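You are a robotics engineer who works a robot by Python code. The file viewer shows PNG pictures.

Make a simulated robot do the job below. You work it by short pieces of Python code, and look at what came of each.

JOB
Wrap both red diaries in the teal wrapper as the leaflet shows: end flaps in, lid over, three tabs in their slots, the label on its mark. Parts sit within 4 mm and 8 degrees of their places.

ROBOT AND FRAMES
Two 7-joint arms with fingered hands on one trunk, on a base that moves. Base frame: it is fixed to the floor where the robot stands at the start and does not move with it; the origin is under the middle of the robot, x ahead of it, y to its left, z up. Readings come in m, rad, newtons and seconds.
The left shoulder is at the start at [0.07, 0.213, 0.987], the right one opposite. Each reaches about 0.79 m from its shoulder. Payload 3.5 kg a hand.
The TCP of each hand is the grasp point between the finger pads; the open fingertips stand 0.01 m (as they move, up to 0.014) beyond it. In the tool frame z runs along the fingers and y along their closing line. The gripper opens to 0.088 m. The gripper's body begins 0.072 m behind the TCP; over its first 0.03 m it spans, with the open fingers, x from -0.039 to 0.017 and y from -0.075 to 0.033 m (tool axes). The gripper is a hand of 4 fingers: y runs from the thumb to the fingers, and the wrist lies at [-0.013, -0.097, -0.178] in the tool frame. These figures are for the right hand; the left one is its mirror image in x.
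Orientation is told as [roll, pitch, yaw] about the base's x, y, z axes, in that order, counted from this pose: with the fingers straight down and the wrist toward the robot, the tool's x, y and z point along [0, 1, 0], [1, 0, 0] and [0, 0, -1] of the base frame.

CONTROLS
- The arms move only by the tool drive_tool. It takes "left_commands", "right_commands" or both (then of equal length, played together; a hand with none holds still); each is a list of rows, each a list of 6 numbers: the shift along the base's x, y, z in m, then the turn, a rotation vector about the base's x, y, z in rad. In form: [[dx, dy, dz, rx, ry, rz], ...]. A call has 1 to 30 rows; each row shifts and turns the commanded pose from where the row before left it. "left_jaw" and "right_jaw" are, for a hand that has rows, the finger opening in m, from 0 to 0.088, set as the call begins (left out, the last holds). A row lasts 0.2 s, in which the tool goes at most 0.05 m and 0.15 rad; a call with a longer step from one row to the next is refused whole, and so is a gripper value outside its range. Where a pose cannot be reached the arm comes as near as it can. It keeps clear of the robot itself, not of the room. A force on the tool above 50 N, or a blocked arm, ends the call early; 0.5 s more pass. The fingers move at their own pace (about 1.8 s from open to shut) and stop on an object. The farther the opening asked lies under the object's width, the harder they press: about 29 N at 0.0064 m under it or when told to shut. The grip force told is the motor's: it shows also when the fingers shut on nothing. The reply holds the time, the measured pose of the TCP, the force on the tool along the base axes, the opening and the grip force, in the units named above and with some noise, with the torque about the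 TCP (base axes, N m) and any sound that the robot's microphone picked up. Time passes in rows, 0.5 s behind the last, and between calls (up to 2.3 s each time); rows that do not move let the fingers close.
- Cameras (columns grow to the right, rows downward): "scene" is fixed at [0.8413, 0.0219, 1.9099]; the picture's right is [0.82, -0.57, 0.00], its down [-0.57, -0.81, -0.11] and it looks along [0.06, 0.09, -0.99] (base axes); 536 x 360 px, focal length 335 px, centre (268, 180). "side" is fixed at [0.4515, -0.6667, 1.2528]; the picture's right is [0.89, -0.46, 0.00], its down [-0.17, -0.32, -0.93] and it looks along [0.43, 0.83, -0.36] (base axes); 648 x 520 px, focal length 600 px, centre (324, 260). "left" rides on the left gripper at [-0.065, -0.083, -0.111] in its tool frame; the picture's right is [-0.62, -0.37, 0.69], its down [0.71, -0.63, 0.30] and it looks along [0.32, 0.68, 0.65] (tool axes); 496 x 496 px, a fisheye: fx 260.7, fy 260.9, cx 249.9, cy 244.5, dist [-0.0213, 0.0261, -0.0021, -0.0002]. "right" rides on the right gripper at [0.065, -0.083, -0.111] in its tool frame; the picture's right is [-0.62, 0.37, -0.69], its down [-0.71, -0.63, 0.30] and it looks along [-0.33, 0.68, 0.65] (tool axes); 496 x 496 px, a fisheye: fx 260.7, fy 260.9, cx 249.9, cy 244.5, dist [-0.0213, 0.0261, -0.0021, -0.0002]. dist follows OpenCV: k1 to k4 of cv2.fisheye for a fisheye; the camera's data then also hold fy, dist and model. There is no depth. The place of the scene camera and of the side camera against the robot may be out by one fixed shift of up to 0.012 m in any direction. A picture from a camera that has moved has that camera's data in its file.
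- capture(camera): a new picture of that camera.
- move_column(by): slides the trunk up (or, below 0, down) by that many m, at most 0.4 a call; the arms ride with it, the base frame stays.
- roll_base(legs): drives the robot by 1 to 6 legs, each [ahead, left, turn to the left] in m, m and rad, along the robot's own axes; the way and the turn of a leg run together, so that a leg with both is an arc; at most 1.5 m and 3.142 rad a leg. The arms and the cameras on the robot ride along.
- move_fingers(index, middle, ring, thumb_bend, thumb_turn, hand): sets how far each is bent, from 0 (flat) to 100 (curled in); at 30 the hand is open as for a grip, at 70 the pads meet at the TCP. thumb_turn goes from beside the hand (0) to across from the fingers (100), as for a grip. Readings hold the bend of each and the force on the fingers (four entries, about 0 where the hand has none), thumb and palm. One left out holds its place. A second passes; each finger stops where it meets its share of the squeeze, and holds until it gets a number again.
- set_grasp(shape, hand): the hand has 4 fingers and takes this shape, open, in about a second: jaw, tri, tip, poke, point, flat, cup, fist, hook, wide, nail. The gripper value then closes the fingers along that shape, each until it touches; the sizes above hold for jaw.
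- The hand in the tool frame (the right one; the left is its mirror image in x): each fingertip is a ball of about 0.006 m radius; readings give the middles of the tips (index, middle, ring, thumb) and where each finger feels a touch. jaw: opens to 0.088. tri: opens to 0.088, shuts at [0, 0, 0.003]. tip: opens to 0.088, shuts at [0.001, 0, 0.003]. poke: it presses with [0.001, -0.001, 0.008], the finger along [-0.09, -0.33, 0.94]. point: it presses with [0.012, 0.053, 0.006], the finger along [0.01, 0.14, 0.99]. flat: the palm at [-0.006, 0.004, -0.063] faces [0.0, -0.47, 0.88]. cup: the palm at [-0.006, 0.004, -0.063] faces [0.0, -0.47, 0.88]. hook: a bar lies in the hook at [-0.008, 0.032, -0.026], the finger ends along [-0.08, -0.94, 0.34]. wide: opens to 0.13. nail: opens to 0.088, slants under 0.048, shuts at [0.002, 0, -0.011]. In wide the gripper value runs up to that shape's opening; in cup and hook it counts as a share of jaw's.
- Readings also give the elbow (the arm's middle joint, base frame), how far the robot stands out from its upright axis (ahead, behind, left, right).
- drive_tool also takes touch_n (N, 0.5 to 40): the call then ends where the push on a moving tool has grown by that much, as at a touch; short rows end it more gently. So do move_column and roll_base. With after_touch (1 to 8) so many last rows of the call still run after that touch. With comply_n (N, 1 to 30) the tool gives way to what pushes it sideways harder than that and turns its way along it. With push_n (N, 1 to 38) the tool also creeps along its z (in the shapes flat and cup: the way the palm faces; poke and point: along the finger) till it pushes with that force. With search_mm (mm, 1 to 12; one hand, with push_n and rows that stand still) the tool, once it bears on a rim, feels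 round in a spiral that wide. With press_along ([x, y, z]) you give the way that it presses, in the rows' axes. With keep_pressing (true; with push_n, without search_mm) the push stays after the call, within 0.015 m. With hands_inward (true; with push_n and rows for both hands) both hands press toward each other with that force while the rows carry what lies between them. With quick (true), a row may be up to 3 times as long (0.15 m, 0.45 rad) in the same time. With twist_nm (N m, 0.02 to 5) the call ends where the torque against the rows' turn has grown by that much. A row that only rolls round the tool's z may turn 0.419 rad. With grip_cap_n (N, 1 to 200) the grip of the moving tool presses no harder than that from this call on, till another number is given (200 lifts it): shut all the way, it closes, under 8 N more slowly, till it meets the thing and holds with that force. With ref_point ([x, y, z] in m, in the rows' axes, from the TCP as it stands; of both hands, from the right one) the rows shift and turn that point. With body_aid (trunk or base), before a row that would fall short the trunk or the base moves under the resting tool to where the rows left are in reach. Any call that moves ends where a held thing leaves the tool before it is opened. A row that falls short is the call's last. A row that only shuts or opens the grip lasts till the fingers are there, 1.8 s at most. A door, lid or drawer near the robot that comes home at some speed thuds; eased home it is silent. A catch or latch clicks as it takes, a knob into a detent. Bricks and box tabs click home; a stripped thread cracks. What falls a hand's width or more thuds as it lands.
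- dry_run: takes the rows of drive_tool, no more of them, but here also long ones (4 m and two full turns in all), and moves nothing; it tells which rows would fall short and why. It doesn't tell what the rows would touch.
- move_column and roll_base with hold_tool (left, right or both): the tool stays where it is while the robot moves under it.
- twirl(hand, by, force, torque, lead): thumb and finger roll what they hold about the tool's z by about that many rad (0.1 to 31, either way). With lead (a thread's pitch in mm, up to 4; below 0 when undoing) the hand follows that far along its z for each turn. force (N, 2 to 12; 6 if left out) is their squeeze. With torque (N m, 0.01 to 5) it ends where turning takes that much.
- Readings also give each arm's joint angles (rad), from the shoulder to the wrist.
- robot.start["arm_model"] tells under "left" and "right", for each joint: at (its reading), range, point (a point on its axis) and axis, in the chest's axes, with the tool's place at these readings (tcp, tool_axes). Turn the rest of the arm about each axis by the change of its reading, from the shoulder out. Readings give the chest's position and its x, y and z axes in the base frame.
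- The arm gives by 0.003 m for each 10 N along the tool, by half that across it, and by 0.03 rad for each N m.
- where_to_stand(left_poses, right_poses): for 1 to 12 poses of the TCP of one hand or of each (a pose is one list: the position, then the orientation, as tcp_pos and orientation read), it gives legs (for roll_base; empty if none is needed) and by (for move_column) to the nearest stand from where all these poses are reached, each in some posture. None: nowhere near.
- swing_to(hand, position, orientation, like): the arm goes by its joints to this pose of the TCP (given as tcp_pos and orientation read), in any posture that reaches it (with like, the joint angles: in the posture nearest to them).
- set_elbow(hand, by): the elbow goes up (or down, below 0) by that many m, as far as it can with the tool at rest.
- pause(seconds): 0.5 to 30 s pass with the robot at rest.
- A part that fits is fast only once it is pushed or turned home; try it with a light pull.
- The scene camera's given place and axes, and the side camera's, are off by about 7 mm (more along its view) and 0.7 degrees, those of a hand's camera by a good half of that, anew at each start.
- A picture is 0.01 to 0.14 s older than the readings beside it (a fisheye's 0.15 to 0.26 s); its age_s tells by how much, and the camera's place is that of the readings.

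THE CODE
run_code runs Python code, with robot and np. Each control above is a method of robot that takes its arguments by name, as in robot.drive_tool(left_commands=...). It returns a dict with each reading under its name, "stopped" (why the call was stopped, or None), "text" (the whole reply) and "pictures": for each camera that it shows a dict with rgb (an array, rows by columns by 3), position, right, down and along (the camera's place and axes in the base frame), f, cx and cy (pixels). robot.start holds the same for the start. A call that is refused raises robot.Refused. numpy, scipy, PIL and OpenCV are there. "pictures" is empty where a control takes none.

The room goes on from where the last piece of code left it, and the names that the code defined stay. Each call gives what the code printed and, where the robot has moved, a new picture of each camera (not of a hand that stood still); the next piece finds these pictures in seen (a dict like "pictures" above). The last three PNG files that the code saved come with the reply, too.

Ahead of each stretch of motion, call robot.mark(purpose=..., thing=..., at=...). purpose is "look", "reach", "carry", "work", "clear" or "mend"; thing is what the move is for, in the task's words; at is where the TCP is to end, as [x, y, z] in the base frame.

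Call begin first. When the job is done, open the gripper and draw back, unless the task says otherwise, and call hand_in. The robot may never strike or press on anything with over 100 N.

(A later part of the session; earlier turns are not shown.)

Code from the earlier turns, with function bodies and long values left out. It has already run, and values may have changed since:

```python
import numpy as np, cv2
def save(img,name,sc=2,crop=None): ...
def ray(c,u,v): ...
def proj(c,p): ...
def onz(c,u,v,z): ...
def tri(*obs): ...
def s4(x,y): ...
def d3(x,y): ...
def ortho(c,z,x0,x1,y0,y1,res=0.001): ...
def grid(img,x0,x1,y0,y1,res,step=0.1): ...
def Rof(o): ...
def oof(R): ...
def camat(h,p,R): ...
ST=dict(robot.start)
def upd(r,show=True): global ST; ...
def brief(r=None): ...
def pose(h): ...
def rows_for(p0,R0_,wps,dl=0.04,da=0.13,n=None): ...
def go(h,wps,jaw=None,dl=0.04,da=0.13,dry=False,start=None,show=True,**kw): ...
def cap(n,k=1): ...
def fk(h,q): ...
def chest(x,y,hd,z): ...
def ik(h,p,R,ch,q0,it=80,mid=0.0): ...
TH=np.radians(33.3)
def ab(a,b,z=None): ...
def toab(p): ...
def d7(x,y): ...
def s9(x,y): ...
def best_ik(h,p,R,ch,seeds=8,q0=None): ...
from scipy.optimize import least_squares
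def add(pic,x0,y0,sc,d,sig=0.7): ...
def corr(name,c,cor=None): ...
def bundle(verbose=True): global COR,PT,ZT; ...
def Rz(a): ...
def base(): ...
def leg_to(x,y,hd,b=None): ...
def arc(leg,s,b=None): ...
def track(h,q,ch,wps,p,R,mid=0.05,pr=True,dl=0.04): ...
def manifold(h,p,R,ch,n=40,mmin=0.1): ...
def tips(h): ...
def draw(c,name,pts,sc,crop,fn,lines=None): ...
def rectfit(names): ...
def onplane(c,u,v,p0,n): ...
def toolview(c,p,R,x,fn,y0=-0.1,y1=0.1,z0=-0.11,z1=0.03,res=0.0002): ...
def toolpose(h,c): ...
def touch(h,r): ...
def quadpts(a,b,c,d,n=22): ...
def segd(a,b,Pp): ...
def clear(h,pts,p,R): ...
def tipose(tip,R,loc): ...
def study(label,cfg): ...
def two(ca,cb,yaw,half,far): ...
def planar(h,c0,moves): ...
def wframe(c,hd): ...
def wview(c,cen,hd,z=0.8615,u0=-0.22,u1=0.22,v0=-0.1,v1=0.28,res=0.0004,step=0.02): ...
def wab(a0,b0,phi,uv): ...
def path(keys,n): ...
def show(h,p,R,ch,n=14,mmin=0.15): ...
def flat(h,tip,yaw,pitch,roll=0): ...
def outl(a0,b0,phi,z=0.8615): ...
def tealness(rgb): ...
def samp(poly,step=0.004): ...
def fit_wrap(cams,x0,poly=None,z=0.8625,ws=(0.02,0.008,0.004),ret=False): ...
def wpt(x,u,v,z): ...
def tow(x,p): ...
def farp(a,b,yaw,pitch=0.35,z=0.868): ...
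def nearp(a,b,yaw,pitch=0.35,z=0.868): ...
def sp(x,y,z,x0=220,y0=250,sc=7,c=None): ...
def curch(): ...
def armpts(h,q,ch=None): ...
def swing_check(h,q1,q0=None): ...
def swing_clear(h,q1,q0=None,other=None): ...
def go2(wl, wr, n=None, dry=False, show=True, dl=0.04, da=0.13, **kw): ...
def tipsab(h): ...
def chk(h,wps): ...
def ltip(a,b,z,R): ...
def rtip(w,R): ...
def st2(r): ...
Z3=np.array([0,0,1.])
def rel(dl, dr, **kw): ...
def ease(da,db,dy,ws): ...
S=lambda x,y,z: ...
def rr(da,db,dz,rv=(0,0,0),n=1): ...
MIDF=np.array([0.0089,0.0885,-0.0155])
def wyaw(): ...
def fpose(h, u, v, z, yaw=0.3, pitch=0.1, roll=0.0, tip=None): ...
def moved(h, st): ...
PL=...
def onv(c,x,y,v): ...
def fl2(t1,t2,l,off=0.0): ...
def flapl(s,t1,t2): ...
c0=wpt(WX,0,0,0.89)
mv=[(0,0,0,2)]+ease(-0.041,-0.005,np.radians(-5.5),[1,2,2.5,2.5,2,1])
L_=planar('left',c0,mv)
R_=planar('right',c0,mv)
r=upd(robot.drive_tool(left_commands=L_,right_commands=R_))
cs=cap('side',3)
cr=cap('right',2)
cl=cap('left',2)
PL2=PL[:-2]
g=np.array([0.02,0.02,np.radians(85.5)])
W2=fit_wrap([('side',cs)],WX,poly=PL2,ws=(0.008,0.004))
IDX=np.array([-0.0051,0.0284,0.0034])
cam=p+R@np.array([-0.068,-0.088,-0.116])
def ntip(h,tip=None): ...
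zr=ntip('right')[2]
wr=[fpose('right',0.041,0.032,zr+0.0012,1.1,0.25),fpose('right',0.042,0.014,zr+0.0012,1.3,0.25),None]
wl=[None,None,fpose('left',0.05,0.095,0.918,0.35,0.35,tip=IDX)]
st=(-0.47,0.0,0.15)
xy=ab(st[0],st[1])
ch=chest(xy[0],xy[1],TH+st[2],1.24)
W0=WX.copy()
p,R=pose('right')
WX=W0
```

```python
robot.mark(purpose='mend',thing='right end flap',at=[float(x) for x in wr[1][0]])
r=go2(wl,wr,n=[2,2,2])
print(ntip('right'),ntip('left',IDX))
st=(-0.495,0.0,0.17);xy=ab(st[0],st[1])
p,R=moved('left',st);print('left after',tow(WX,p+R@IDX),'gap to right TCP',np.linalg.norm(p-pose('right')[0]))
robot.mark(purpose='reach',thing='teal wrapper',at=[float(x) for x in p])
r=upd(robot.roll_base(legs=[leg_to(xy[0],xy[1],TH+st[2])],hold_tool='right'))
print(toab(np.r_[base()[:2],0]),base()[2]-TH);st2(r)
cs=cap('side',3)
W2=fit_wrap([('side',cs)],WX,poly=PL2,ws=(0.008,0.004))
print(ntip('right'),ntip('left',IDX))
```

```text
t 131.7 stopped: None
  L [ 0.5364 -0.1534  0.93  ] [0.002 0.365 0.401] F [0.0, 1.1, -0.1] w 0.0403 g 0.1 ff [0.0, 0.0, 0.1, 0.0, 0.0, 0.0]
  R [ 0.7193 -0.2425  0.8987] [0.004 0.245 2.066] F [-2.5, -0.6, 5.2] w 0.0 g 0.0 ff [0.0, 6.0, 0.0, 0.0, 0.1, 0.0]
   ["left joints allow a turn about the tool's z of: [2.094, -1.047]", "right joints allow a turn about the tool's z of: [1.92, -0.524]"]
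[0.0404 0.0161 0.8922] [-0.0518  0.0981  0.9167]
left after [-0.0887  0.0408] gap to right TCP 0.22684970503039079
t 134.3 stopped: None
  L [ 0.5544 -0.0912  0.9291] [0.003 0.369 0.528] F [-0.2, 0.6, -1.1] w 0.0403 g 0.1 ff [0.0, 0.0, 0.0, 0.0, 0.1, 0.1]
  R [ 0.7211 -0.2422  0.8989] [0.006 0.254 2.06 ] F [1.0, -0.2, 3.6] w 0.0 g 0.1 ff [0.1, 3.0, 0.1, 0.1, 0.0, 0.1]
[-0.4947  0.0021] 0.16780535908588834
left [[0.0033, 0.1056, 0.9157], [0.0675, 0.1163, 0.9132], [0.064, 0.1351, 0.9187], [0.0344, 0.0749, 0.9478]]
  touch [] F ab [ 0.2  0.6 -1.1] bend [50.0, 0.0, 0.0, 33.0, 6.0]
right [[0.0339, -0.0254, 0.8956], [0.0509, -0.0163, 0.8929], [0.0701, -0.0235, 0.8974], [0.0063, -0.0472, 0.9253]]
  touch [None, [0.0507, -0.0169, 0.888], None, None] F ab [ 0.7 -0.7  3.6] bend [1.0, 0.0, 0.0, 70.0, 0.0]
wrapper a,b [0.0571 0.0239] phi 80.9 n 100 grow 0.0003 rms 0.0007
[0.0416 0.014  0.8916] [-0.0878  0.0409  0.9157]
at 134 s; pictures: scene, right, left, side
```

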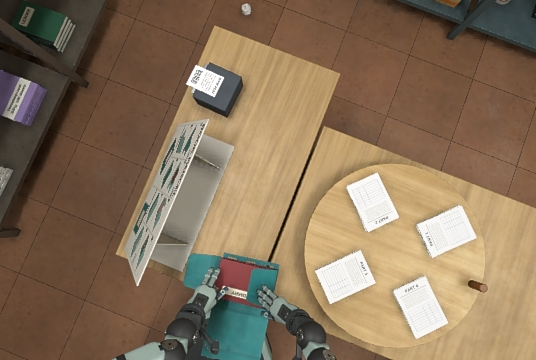

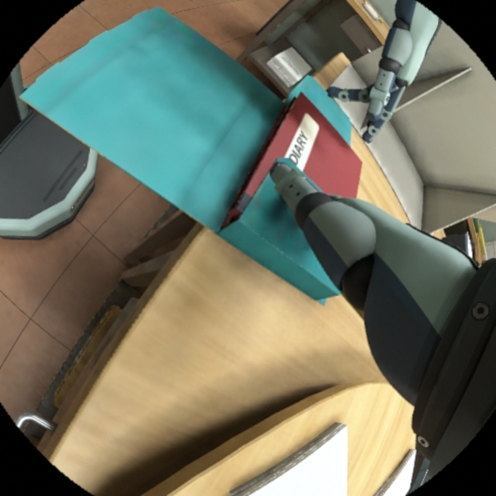

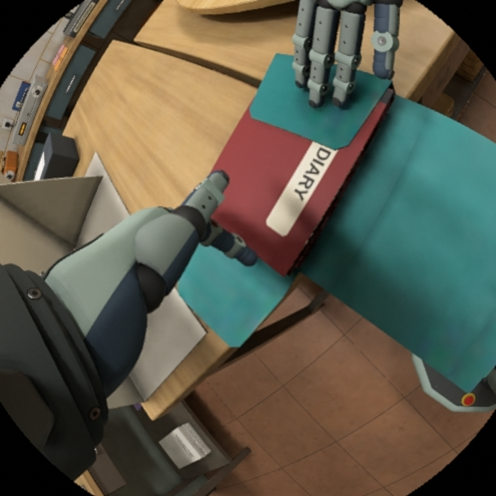

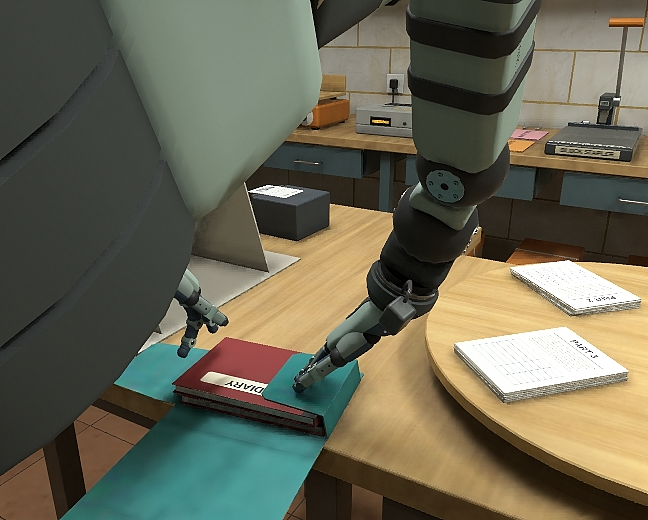

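```python
WX=W2
wl=[fpose('left',-0.005,-0.07,0.908,0.55,0.15,tip=IDX),fpose('left',-0.018,-0.083,0.890,0.55,0.06,tip=IDX),fpose('left',-0.018,-0.083,0.869,0.55,0.05,tip=IDX)]
pr,Rr=pose('right');wr=[None,(pr+0.0012*Z3,Rr),None]
rd=go2(wl,wr,n=[4,1,2],dry=True)
if 'every row is in reach' in rd['text']:
    robot.mark(purpose='reach',thing='teal wrapper',at=[float(x) for x in wl[-1][0]])
    r=go2(wl,wr,n=[4,1,2])
    print(ntip('right'),ntip('left',IDX))
    L_=rr(0,0,0,n=3)+rr(-0.005,0,0)+rr(-0.007,-0.002,0)+rr(-0.009,-0.004,0)+rr(-0.009,-0.004,0)
    robot.mark(purpose='work',thing='teal wrapper',at=[float(x) for x in pose('left')[0]+np.sum(L_,0)[:3]])
    r=upd(robot.drive_tool(left_commands=L_,push_n=4,press_along=[0,0,-1]))
    st2(r)
    cs=cap('side',3);cr=cap('right',2);cl=cap('left',2)
    save(np.hstack([cl['rgb'],cr['rgb']]),'/tmp/h.png',1.8)
    save(cs['rgb'],'/tmp/s.png',3,(20,280,460,520))
```

```text
7 every row is in reach
left fingertips at the last pose, as now bent (base frame): [[0.741, -0.078, 0.87], [0.799, -0.052, 0.887], [0.789, -0.035, 0.89], [0.767, -0.102, 0.911]]
right fingertips at the last pose, as now bent (base frame): [[0.675, -0.176, 0.897], [0.685, -0.159, 0.893], [0.705, -0.154, 0.899], [0.664, -0.209, 0.926]]
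t 136.2 stopped: None
  L [ 0.7139 -0.0788  0.8732] [-0.003  0.051  0.194] F [0.0, -0.7, 0.5] w 0.0403 g 0.0 ff [0.0, 0.0, 0.0, 0.0, 0.1, 0.1]
  R [ 0.7214 -0.2435  0.9007] [0.007 0.25  2.061] F [-0.2, 0.1, 1.2] w 0.0 g 0.1 ff [0.1, 1.0, 0.0, 0.1, 0.0, 0.0]
   ["left joints allow a turn about the tool's z of: [0.698, -0.524]", "right joints allow a turn about the tool's z of: [2.094, -2.443]"]
[0.041  0.0124 0.8938] [ 0.018  -0.0837  0.8684]
t 138.1 stopped: None
  L [ 0.6961 -0.1011  0.872 ] [0.    0.045 0.201] F [2.1, 0.6, 3.7] w 0.0407 g 1.9 ff [4.1, 0.0, 0.1, 0.0, 0.0, 0.1]
  R [ 0.7219 -0.2435  0.9011] [0.007 0.25  2.061] F [-1.0, -0.2, 0.8] w 0.0 g 0.1 ff [0.0, 1.0, 0.0, 0.1, 0.0, 0.0]
   ["left joints allow a turn about the tool's z of: [0.873, -0.698]"]
left [[0.1131, 0.0116, 0.8682], [0.1781, 0.0007, 0.8844], [0.1789, 0.0207, 0.8889], [0.1242, -0.0237, 0.9082]]
  touch [[0.1133, 0.0096, 0.8617], None, None, None] F ab [ 2.1 -0.7  3.7] bend [53.0, 0.0, 0.0, 33.0, 6.0]
right [[0.0338, -0.0269, 0.8981], [0.052, -0.0171, 0.8945], [0.07, -0.025, 0.8999], [0.0062, -0.0488, 0.9277]]
  touch [None, [0.0518, -0.0168, 0.8898], None, None] F ab [-0.9  0.4  0.8] bend [2.0, 0.0, 0.0, 70.0, 0.0]
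at 138 s; pictures: scene, left, side, h.png, s.png
```

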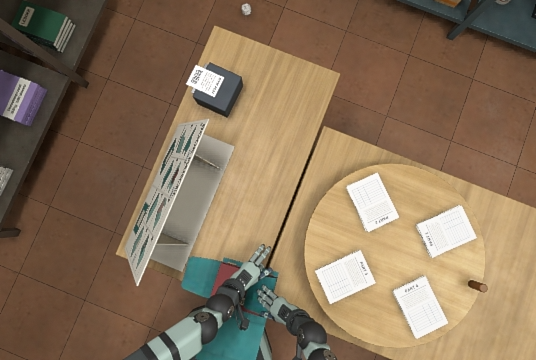

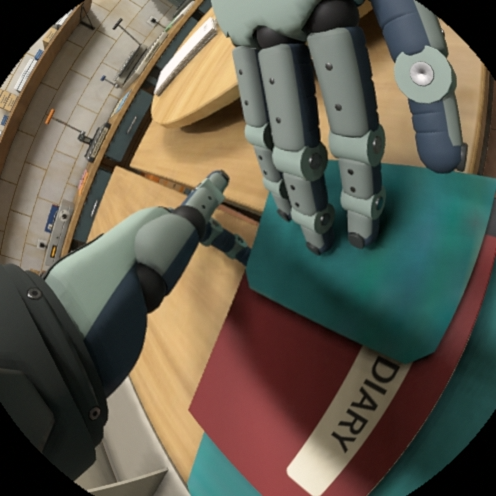

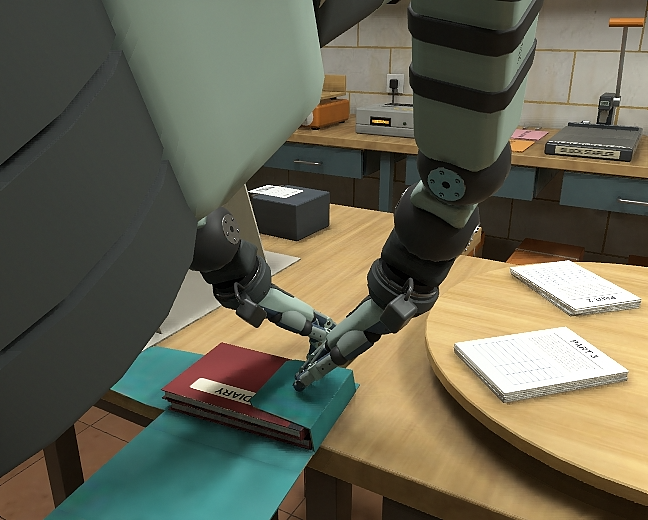

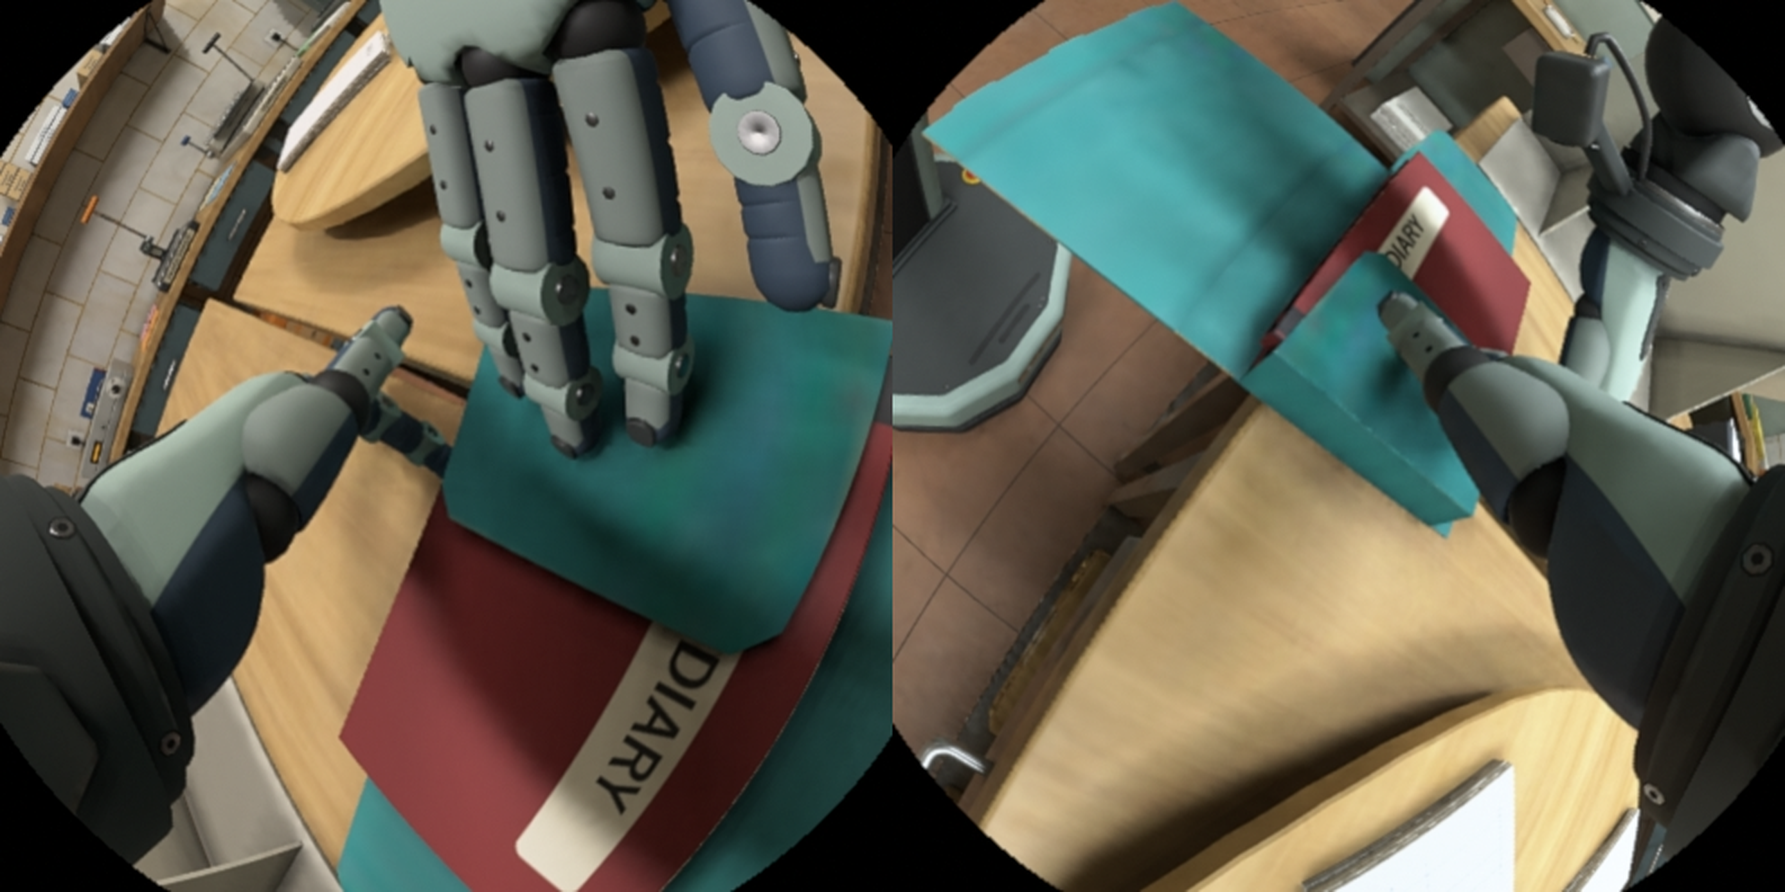

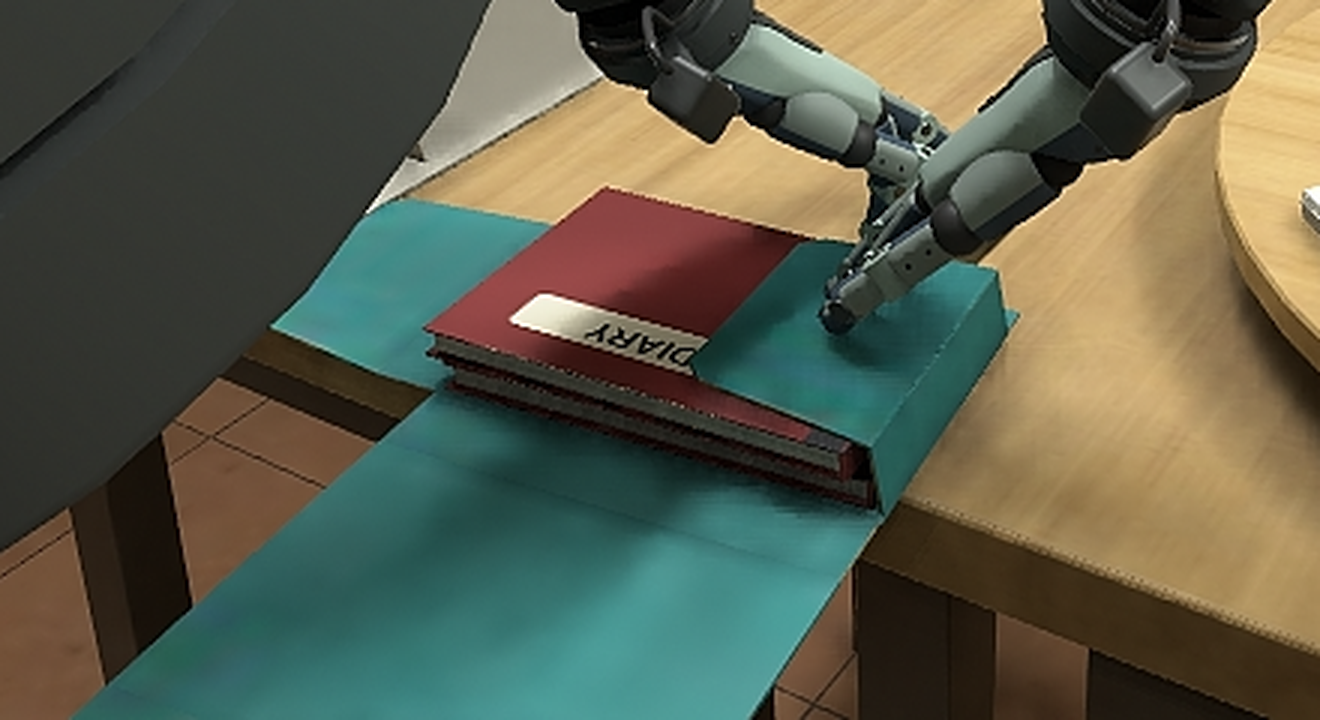

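```python
dc=corr('side',cs)
def quick(pts,x0,y0,sc,c,z=0.8625):
    # rigid fit of wrapper pose from picked points: [(x,y,u,v[,z])]
    P=np.array([sp(p[0],p[1],p[4] if len(p)>4 else z,x0,y0,sc,c) for p in pts]);U=np.array([p[2:4] for p in pts])
    s=least_squares(lambda x:(wab(*x,U)-P).ravel(),WX);print('quick',s.x[:2].round(4),np.degrees(s.x[2]).round(1),np.abs(s.fun).max().round(4));return s.x
g=quick([(437,388,-0.088,0.0595),(882,514,0.088,0.0595),(1020,314,0.088,-0.072),(400,198,-0.183,-0.05)],20,280,3,dc)
W2=fit_wrap([('side',cs)],g,poly=PL2,ws=(0.006,0.004));WX=W2
print(ntip('right'),ntip('left',IDX))
for n,(x,y,z) in dict(uNL=(422,328,.8865),uFL=(606,186,.8865),uNR=(850,446,.8865),bNR=(874,508,.8625),bNL=(447,389,.8625)).items():
    q=sp(x,y,z,20,280,3,dc);print(n,tow(W2,ab(*q,z)).round(4))
```

```text
quick [0.0391 0.0255] 83.6 0.0043
wrapper a,b [0.0388 0.0237] phi 83.5 n 91 grow 0.0004 rms 0.0007
[ 0.0438 -0.0081  0.8942] [ 0.0216 -0.0749  0.8673]
uNL [-0.0932  0.0569]
uFL [-0.088 -0.058]
uNR [0.0762 0.0588]
bNR [0.0835 0.0564]
bNL [-0.0853  0.0566]
at 138 s; pictures: none, as the robot has not moved
```

```python
L_=rr(-0.006,-0.002,0)+rr(-0.007,-0.002,0)+rr(-0.005,0,0)
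robot.mark(purpose='work',thing='teal wrapper',at=[float(x) for x in pose('left')[0]+np.sum(L_,0)[:3]])
r=upd(robot.drive_tool(left_commands=L_,push_n=4,press_along=[0,0,-1]))
st2(r)
cs=cap('side',3)
W2=fit_wrap([('side',cs)],WX+[-0.018,-0.002,0.02],poly=PL2,ws=(0.008,0.006,0.004));WX=W2
print(ntip('right'),ntip('left',IDX))
save(cs['rgb'],'/tmp/s.png',3,(20,280,460,520))
```

```text
t 139.3 stopped: None
  L [ 0.6828 -0.1148  0.87  ] [0.    0.045 0.201] F [2.2, 2.1, 2.8] w 0.0365 g 2.7 ff [6.3, 0.1, 0.0, 0.1, 0.0, 0.0]
  R [ 0.7212 -0.2409  0.9   ] [0.007 0.248 2.06 ] F [-0.8, -0.5, 1.0] w 0.0 g 0.0 ff [0.0, 0.8, 0.0, 0.0, 0.0, 0.1]
   ["left joints allow a turn about the tool's z of: [1.047, -0.873]"]
left [[0.0984, 0.0028, 0.8667], [0.1595, -0.0034, 0.8824], [0.1603, 0.0166, 0.8869], [0.1056, -0.0279, 0.9062]]
  touch [[0.099, 0.0004, 0.8605], None, None, None] F ab [3.  0.5 2.8] bend [47.0, 0.0, 0.0, 34.0, 6.0]
right [[0.0347, -0.0244, 0.8972], [0.0532, -0.015, 0.8943], [0.0709, -0.0225, 0.899], [0.0071, -0.0463, 0.9267]]
  touch [None, [0.0535, -0.016, 0.8882], None, None] F ab [-0.9  0.   1. ] bend [1.0, 0.0, 0.0, 70.0, 0.0]
wrapper a,b [0.0018 0.02  ] phi 87.8 n 49 grow 0.0008 rms 0.0008
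[ 0.0382 -0.0495  0.8932] [ 0.017  -0.0946  0.8653]
at 140 s; pictures: scene, left, side, s.png
```

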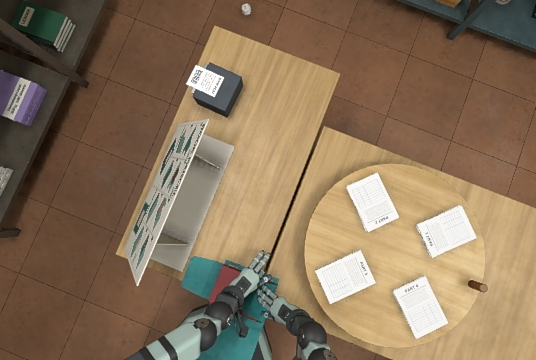

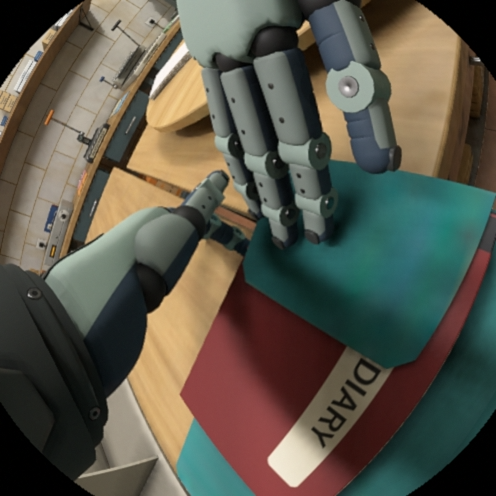

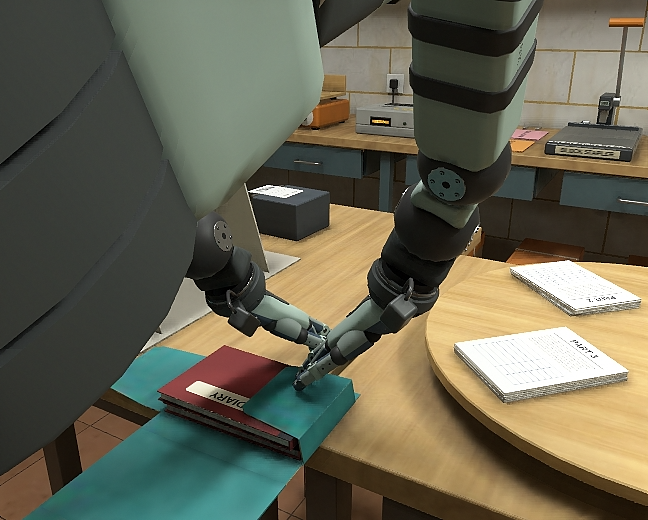

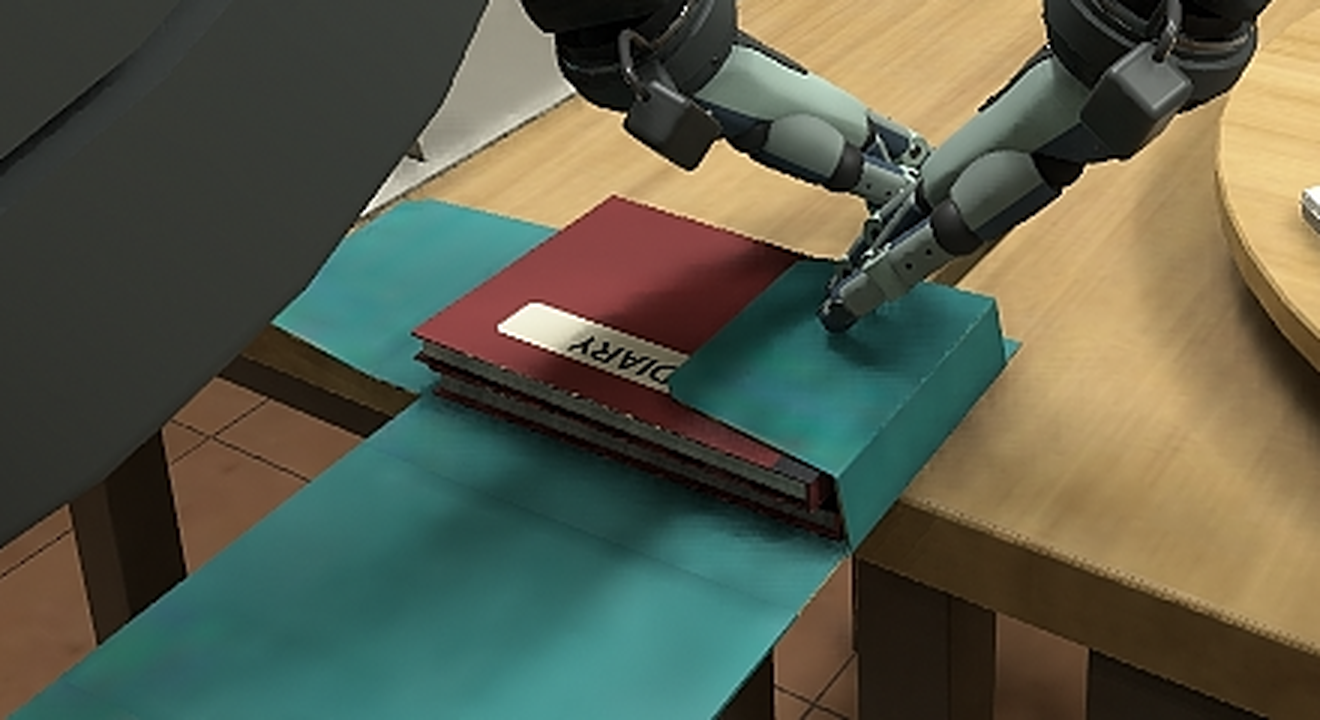

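```python
g=quick([(421,394,-0.088,0.0595),(849,551,0.088,0.0595),(1022,343,0.088,-0.072),(410,201,-0.183,-0.05)],20,280,3,dc)
W2=fit_wrap([('side',cs)],g,poly=PL2,ws=(0.006,0.004));WX=W2
print(ntip('right'),ntip('left',IDX))
for n,(x,y,z) in dict(uNL=(409,333,.8865),uFL=(615,195,.8865),uNR=(815,482,.8865),bNR=(841,542,.8625),bNL=(431,392,.8625)).items():
    q=sp(x,y,z,20,280,3,dc);print(n,tow(W2,ab(*q,z)).round(4))
draw(cs,'side',None,3,(20,280,460,520),'/tmp/s.png',lines=[outl(*W2,0.8625)]+flapl(1,90,90))
```

```text
quick [0.0266 0.0223] 87.8 0.0044
wrapper a,b [0.028  0.0211] phi 87.9 n 86 grow 0.0005 rms 0.0008
[ 0.0382 -0.0234  0.8932] [ 0.017  -0.0684  0.8653]
uNL [-0.0928  0.0576]
uFL [-0.0867 -0.0576]
uNR [0.0773 0.0628]
bNR [0.0838 0.0584]
bNL [-0.0869  0.0561]
at 140 s; pictures: s.png
```

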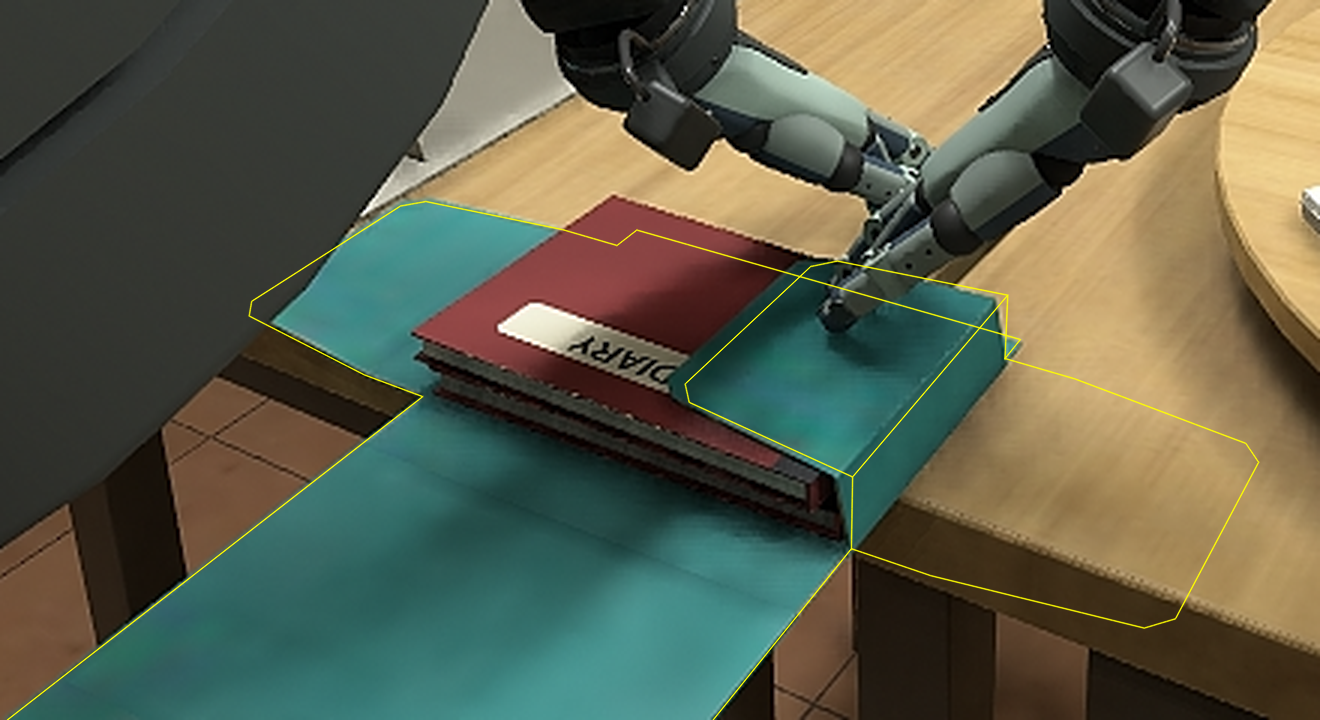

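```python
L_=rr(-0.002,0.004,0)+rr(-0.005,0.004,0)+rr(-0.004,0.002,0)
robot.mark(purpose='work',thing='teal wrapper',at=[float(x) for x in pose('left')[0]+np.sum(L_,0)[:3]])
r=upd(robot.drive_tool(left_commands=L_,push_n=4.5,press_along=[0,0,-1]))
st2(r)
cs=cap('side',3)
W2=fit_wrap([('side',cs)],WX+[-0.01,0.004,-0.05],poly=PL2,ws=(0.012,0.006,0.004))
draw(cs,'side',None,3,(20,280,460,520),'/tmp/s.png',lines=[outl(*W2,0.8625)])
```

```text
t 140.6 stopped: None
  L [ 0.6672 -0.1115  0.8688] [0.    0.045 0.201] F [2.0, 1.1, 0.9] w 0.0323 g 2.6 ff [4.7, 0.1, 0.0, 0.0, 0.0, 0.0]
  R [ 0.7209 -0.2405  0.9001] [0.007 0.248 2.06 ] F [-1.0, -0.5, 0.7] w 0.0 g 0.1 ff [0.1, 1.2, 0.0, 0.0, 0.0, 0.0]
   ["left joints allow a turn about the tool's z of: [1.222, -0.873]"]
left [[0.082, 0.0093, 0.8675], [0.1483, 0.0079, 0.8812], [0.1491, 0.0279, 0.8857], [0.0944, -0.0166, 0.905]]
  touch [[0.0822, 0.0079, 0.8609], None, None, None] F ab [ 2.3 -0.2  0.9] bend [50.0, 0.0, 0.0, 34.0, 6.0]
right [[0.0347, -0.0239, 0.8973], [0.0522, -0.0134, 0.8948], [0.0709, -0.022, 0.8991], [0.0071, -0.0458, 0.9268]]
  touch [None, [0.052, -0.013, 0.8905], None, None] F ab [-1.1  0.1  0.7] bend [1.0, 0.0, 0.0, 70.0, 0.0]
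wrapper a,b [0.0047 0.0247] phi 87.0 n 76 grow 0.0005 rms 0.0007
at 141 s; pictures: scene, left, side, s.png
```

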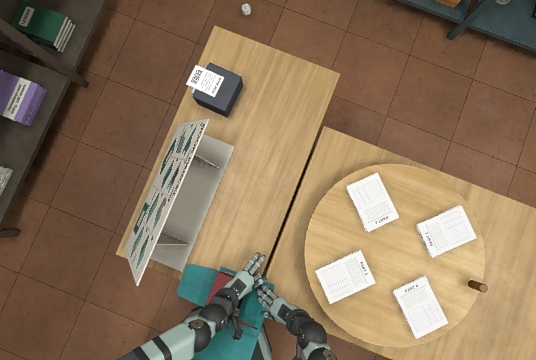

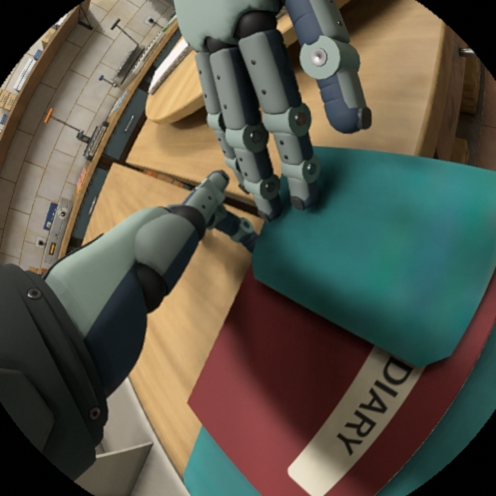

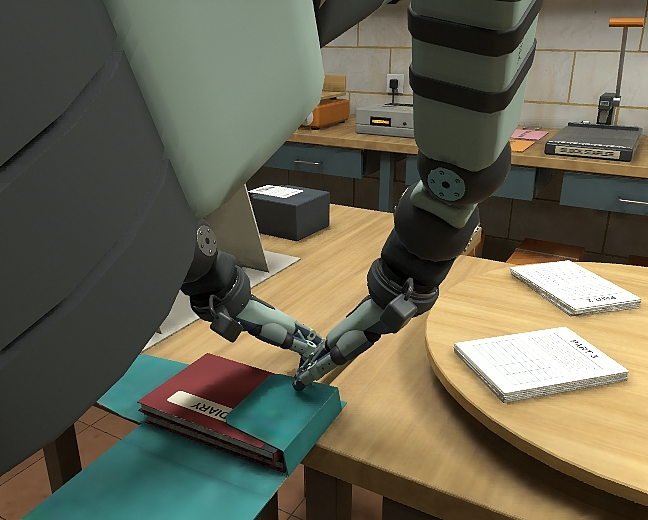

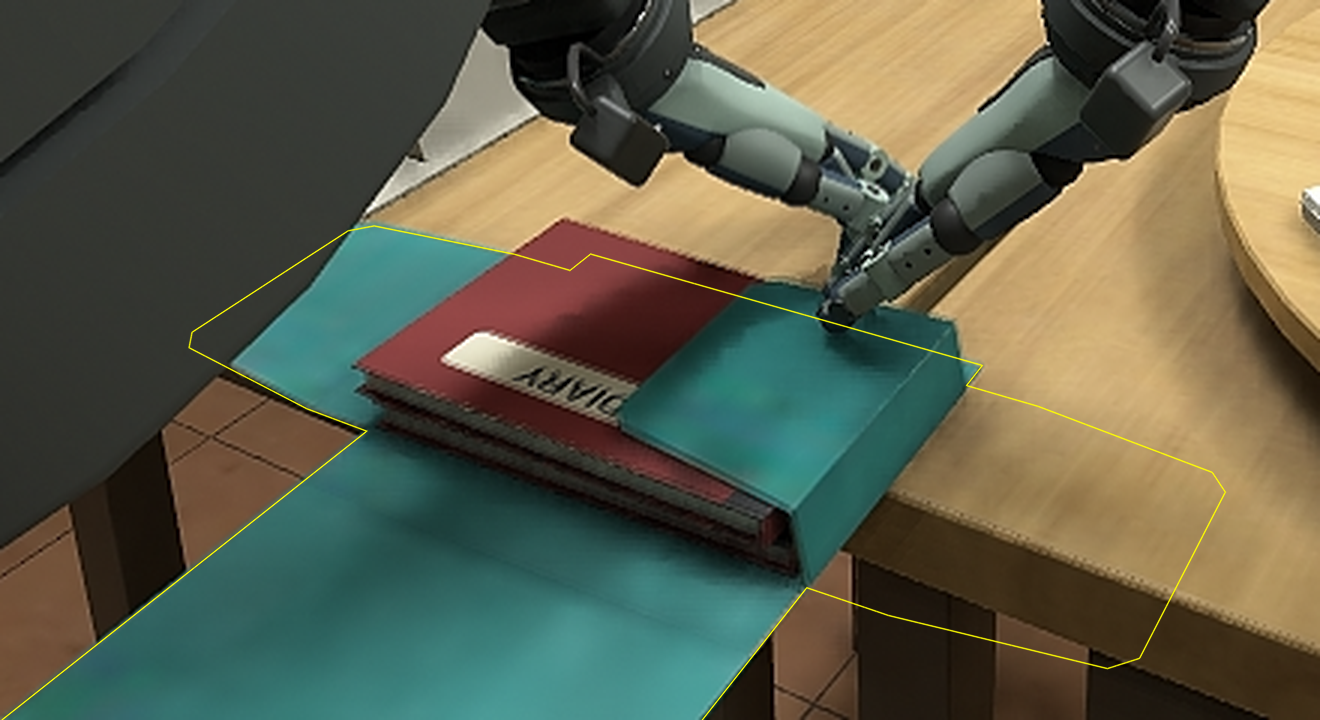

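```python
WX=W2
print(ntip('right'),ntip('left',IDX))
ul,vl,zl=ntip('left',IDX);ur,vr,zr=ntip('right')
wl=[fpose('left',-ul,vl-0.006,zl+0.014,0.45,0.05,tip=IDX),fpose('left',0.0,-0.078,0.905,0.45,0.05,tip=IDX),fpose('left',0.104,0.03,0.903,0.3,0.0,tip=IDX),fpose('left',0.107,0.038,0.882,0.3,0.0,tip=IDX),fpose('left',0.0905,0.038,0.882,0.3,0.0,tip=IDX)]
wr=[None,None,fpose('right',0.042,-0.032,zr+0.0005,1.75,0.25),fpose('right',0.042,-0.03,zr+0.0005,1.9,0.25),None]
chk('left',wl);chk('right',wr[2:4])
rd=go2(wl,wr,n=[1,1,5,2,3],dry=True)
if 'every row is in reach' in rd['text']:
    robot.mark(purpose='mend',thing='upper red diary',at=[float(x) for x in wl[-1][0]])
    r=go2(wl,wr,n=[1,1,5,2,3])
    st2(r)
    cs=cap('side',3);cr=cap('right',2);cl=cap('left',2)
    W2=fit_wrap([('side',cs)],WX,poly=PL2,ws=(0.008,0.004))
    save(np.hstack([cl['rgb'],cr['rgb']]),'/tmp/h.png',1.8)
    draw(cs,'side',None,3,(20,280,460,520),'/tmp/s.png',lines=[outl(*W2,0.8625)])
```

```text
[ 0.0429 -0.0459  0.8933] [ 0.011  -0.0807  0.8641]
now clr 0.100
 err 0.0000 [ 1.73 -0.09  0.75  1.28  0.43  0.11 -0.63] clr 0.097 elbow [-0.163  0.225  1.263] wrist [-0.008  0.079  1.065]
 err 0.0000 [ 1.82 -0.03  0.77  1.41  0.45  0.12 -0.61] clr 0.096 elbow [-0.167  0.241  1.29 ] wrist [-0.018  0.09   1.092]
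 err 0.0000 [ 1.94  0.3   0.67  2.07  0.44  0.6  -0.48] clr 0.128 elbow [-0.197  0.336  1.32 ] wrist [-0.148  0.175  1.084]
 err 0.0000 [ 1.88  0.3   0.64  2.06  0.4   0.66 -0.52] clr 0.132 elbow [-0.193  0.338  1.303] wrist [-0.156  0.177  1.063]
 err 0.0000 [ 1.87  0.24  0.68  2.04  0.45  0.66 -0.45] clr 0.134 elbow [-0.186  0.323  1.302] wrist [-0.155  0.161  1.063]
now clr 0.277
 err 0.0000 [ 1.97  0.19  0.06  1.41 -0.32 -0.62 -1.61] clr 0.275 elbow [-0.103 -0.205  1.323] wrist [ 0.074 -0.151  1.097]
 err 0.0000 [ 1.93  0.17  0.05  1.29 -0.36 -0.73 -1.69] clr 0.271 elbow [-0.1   -0.197  1.31 ] wrist [ 0.092 -0.144  1.097]
12 every row is in reach
left fingertips at the last pose, as now bent (base frame): [[0.54, -0.114, 0.885], [0.592, -0.069, 0.9], [0.579, -0.053, 0.904], [0.566, -0.123, 0.923]]
right fingertips at the last pose, as now bent (base frame): [[0.67, -0.188, 0.897], [0.672, -0.168, 0.894], [0.688, -0.155, 0.899], [0.676, -0.222, 0.926]]
t 143.9 stopped: None
  L [ 0.5091 -0.1042  0.8868] [-0.003 -0.002  0.327] F [-1.4, 0.7, 5.9] w 0.0352 g 3.1 ff [5.9, 0.1, 0.0, 0.0, 0.0, 0.0]
  R [ 0.7397 -0.2267  0.9014] [0.001 0.251 2.538] F [-0.7, -0.4, 1.4] w 0.0 g 0.0 ff [0.0, 1.3, 0.9, 0.0, 0.0, 0.1]
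   ["left joints allow a turn about the tool's z of: [2.967, -1.92]", "right joints allow a turn about the tool's z of: [3.491, -2.443]"]
left [[-0.0529, 0.1068, 0.8901], [0.022, 0.1121, 0.9034], [0.02, 0.1321, 0.9075], [-0.0294, 0.0814, 0.9254]]
  touch [[-0.0496, 0.1085, 0.8821], None, None, None] F ab [-0.8  1.4  5.9] bend [60.0, 0.0, 0.0, 34.0, 6.0]
right [[0.021, -0.0321, 0.8983], [0.0322, -0.0165, 0.898], [0.0523, -0.0137, 0.9003], [0.0065, -0.0643, 0.9278]]
  touch [None, [0.0328, -0.016, 0.8938], [0.052, -0.015, 0.8947], None] F ab [-0.8  0.   1.4] bend [1.0, 0.0, 0.0, 70.0, 0.0]
wrapper a,b [0.0097 0.0287] phi 82.0 n 41 grow -0.0010 rms 0.0010
at 144 s; pictures: scene, right, left, side, h.png, s.png
```

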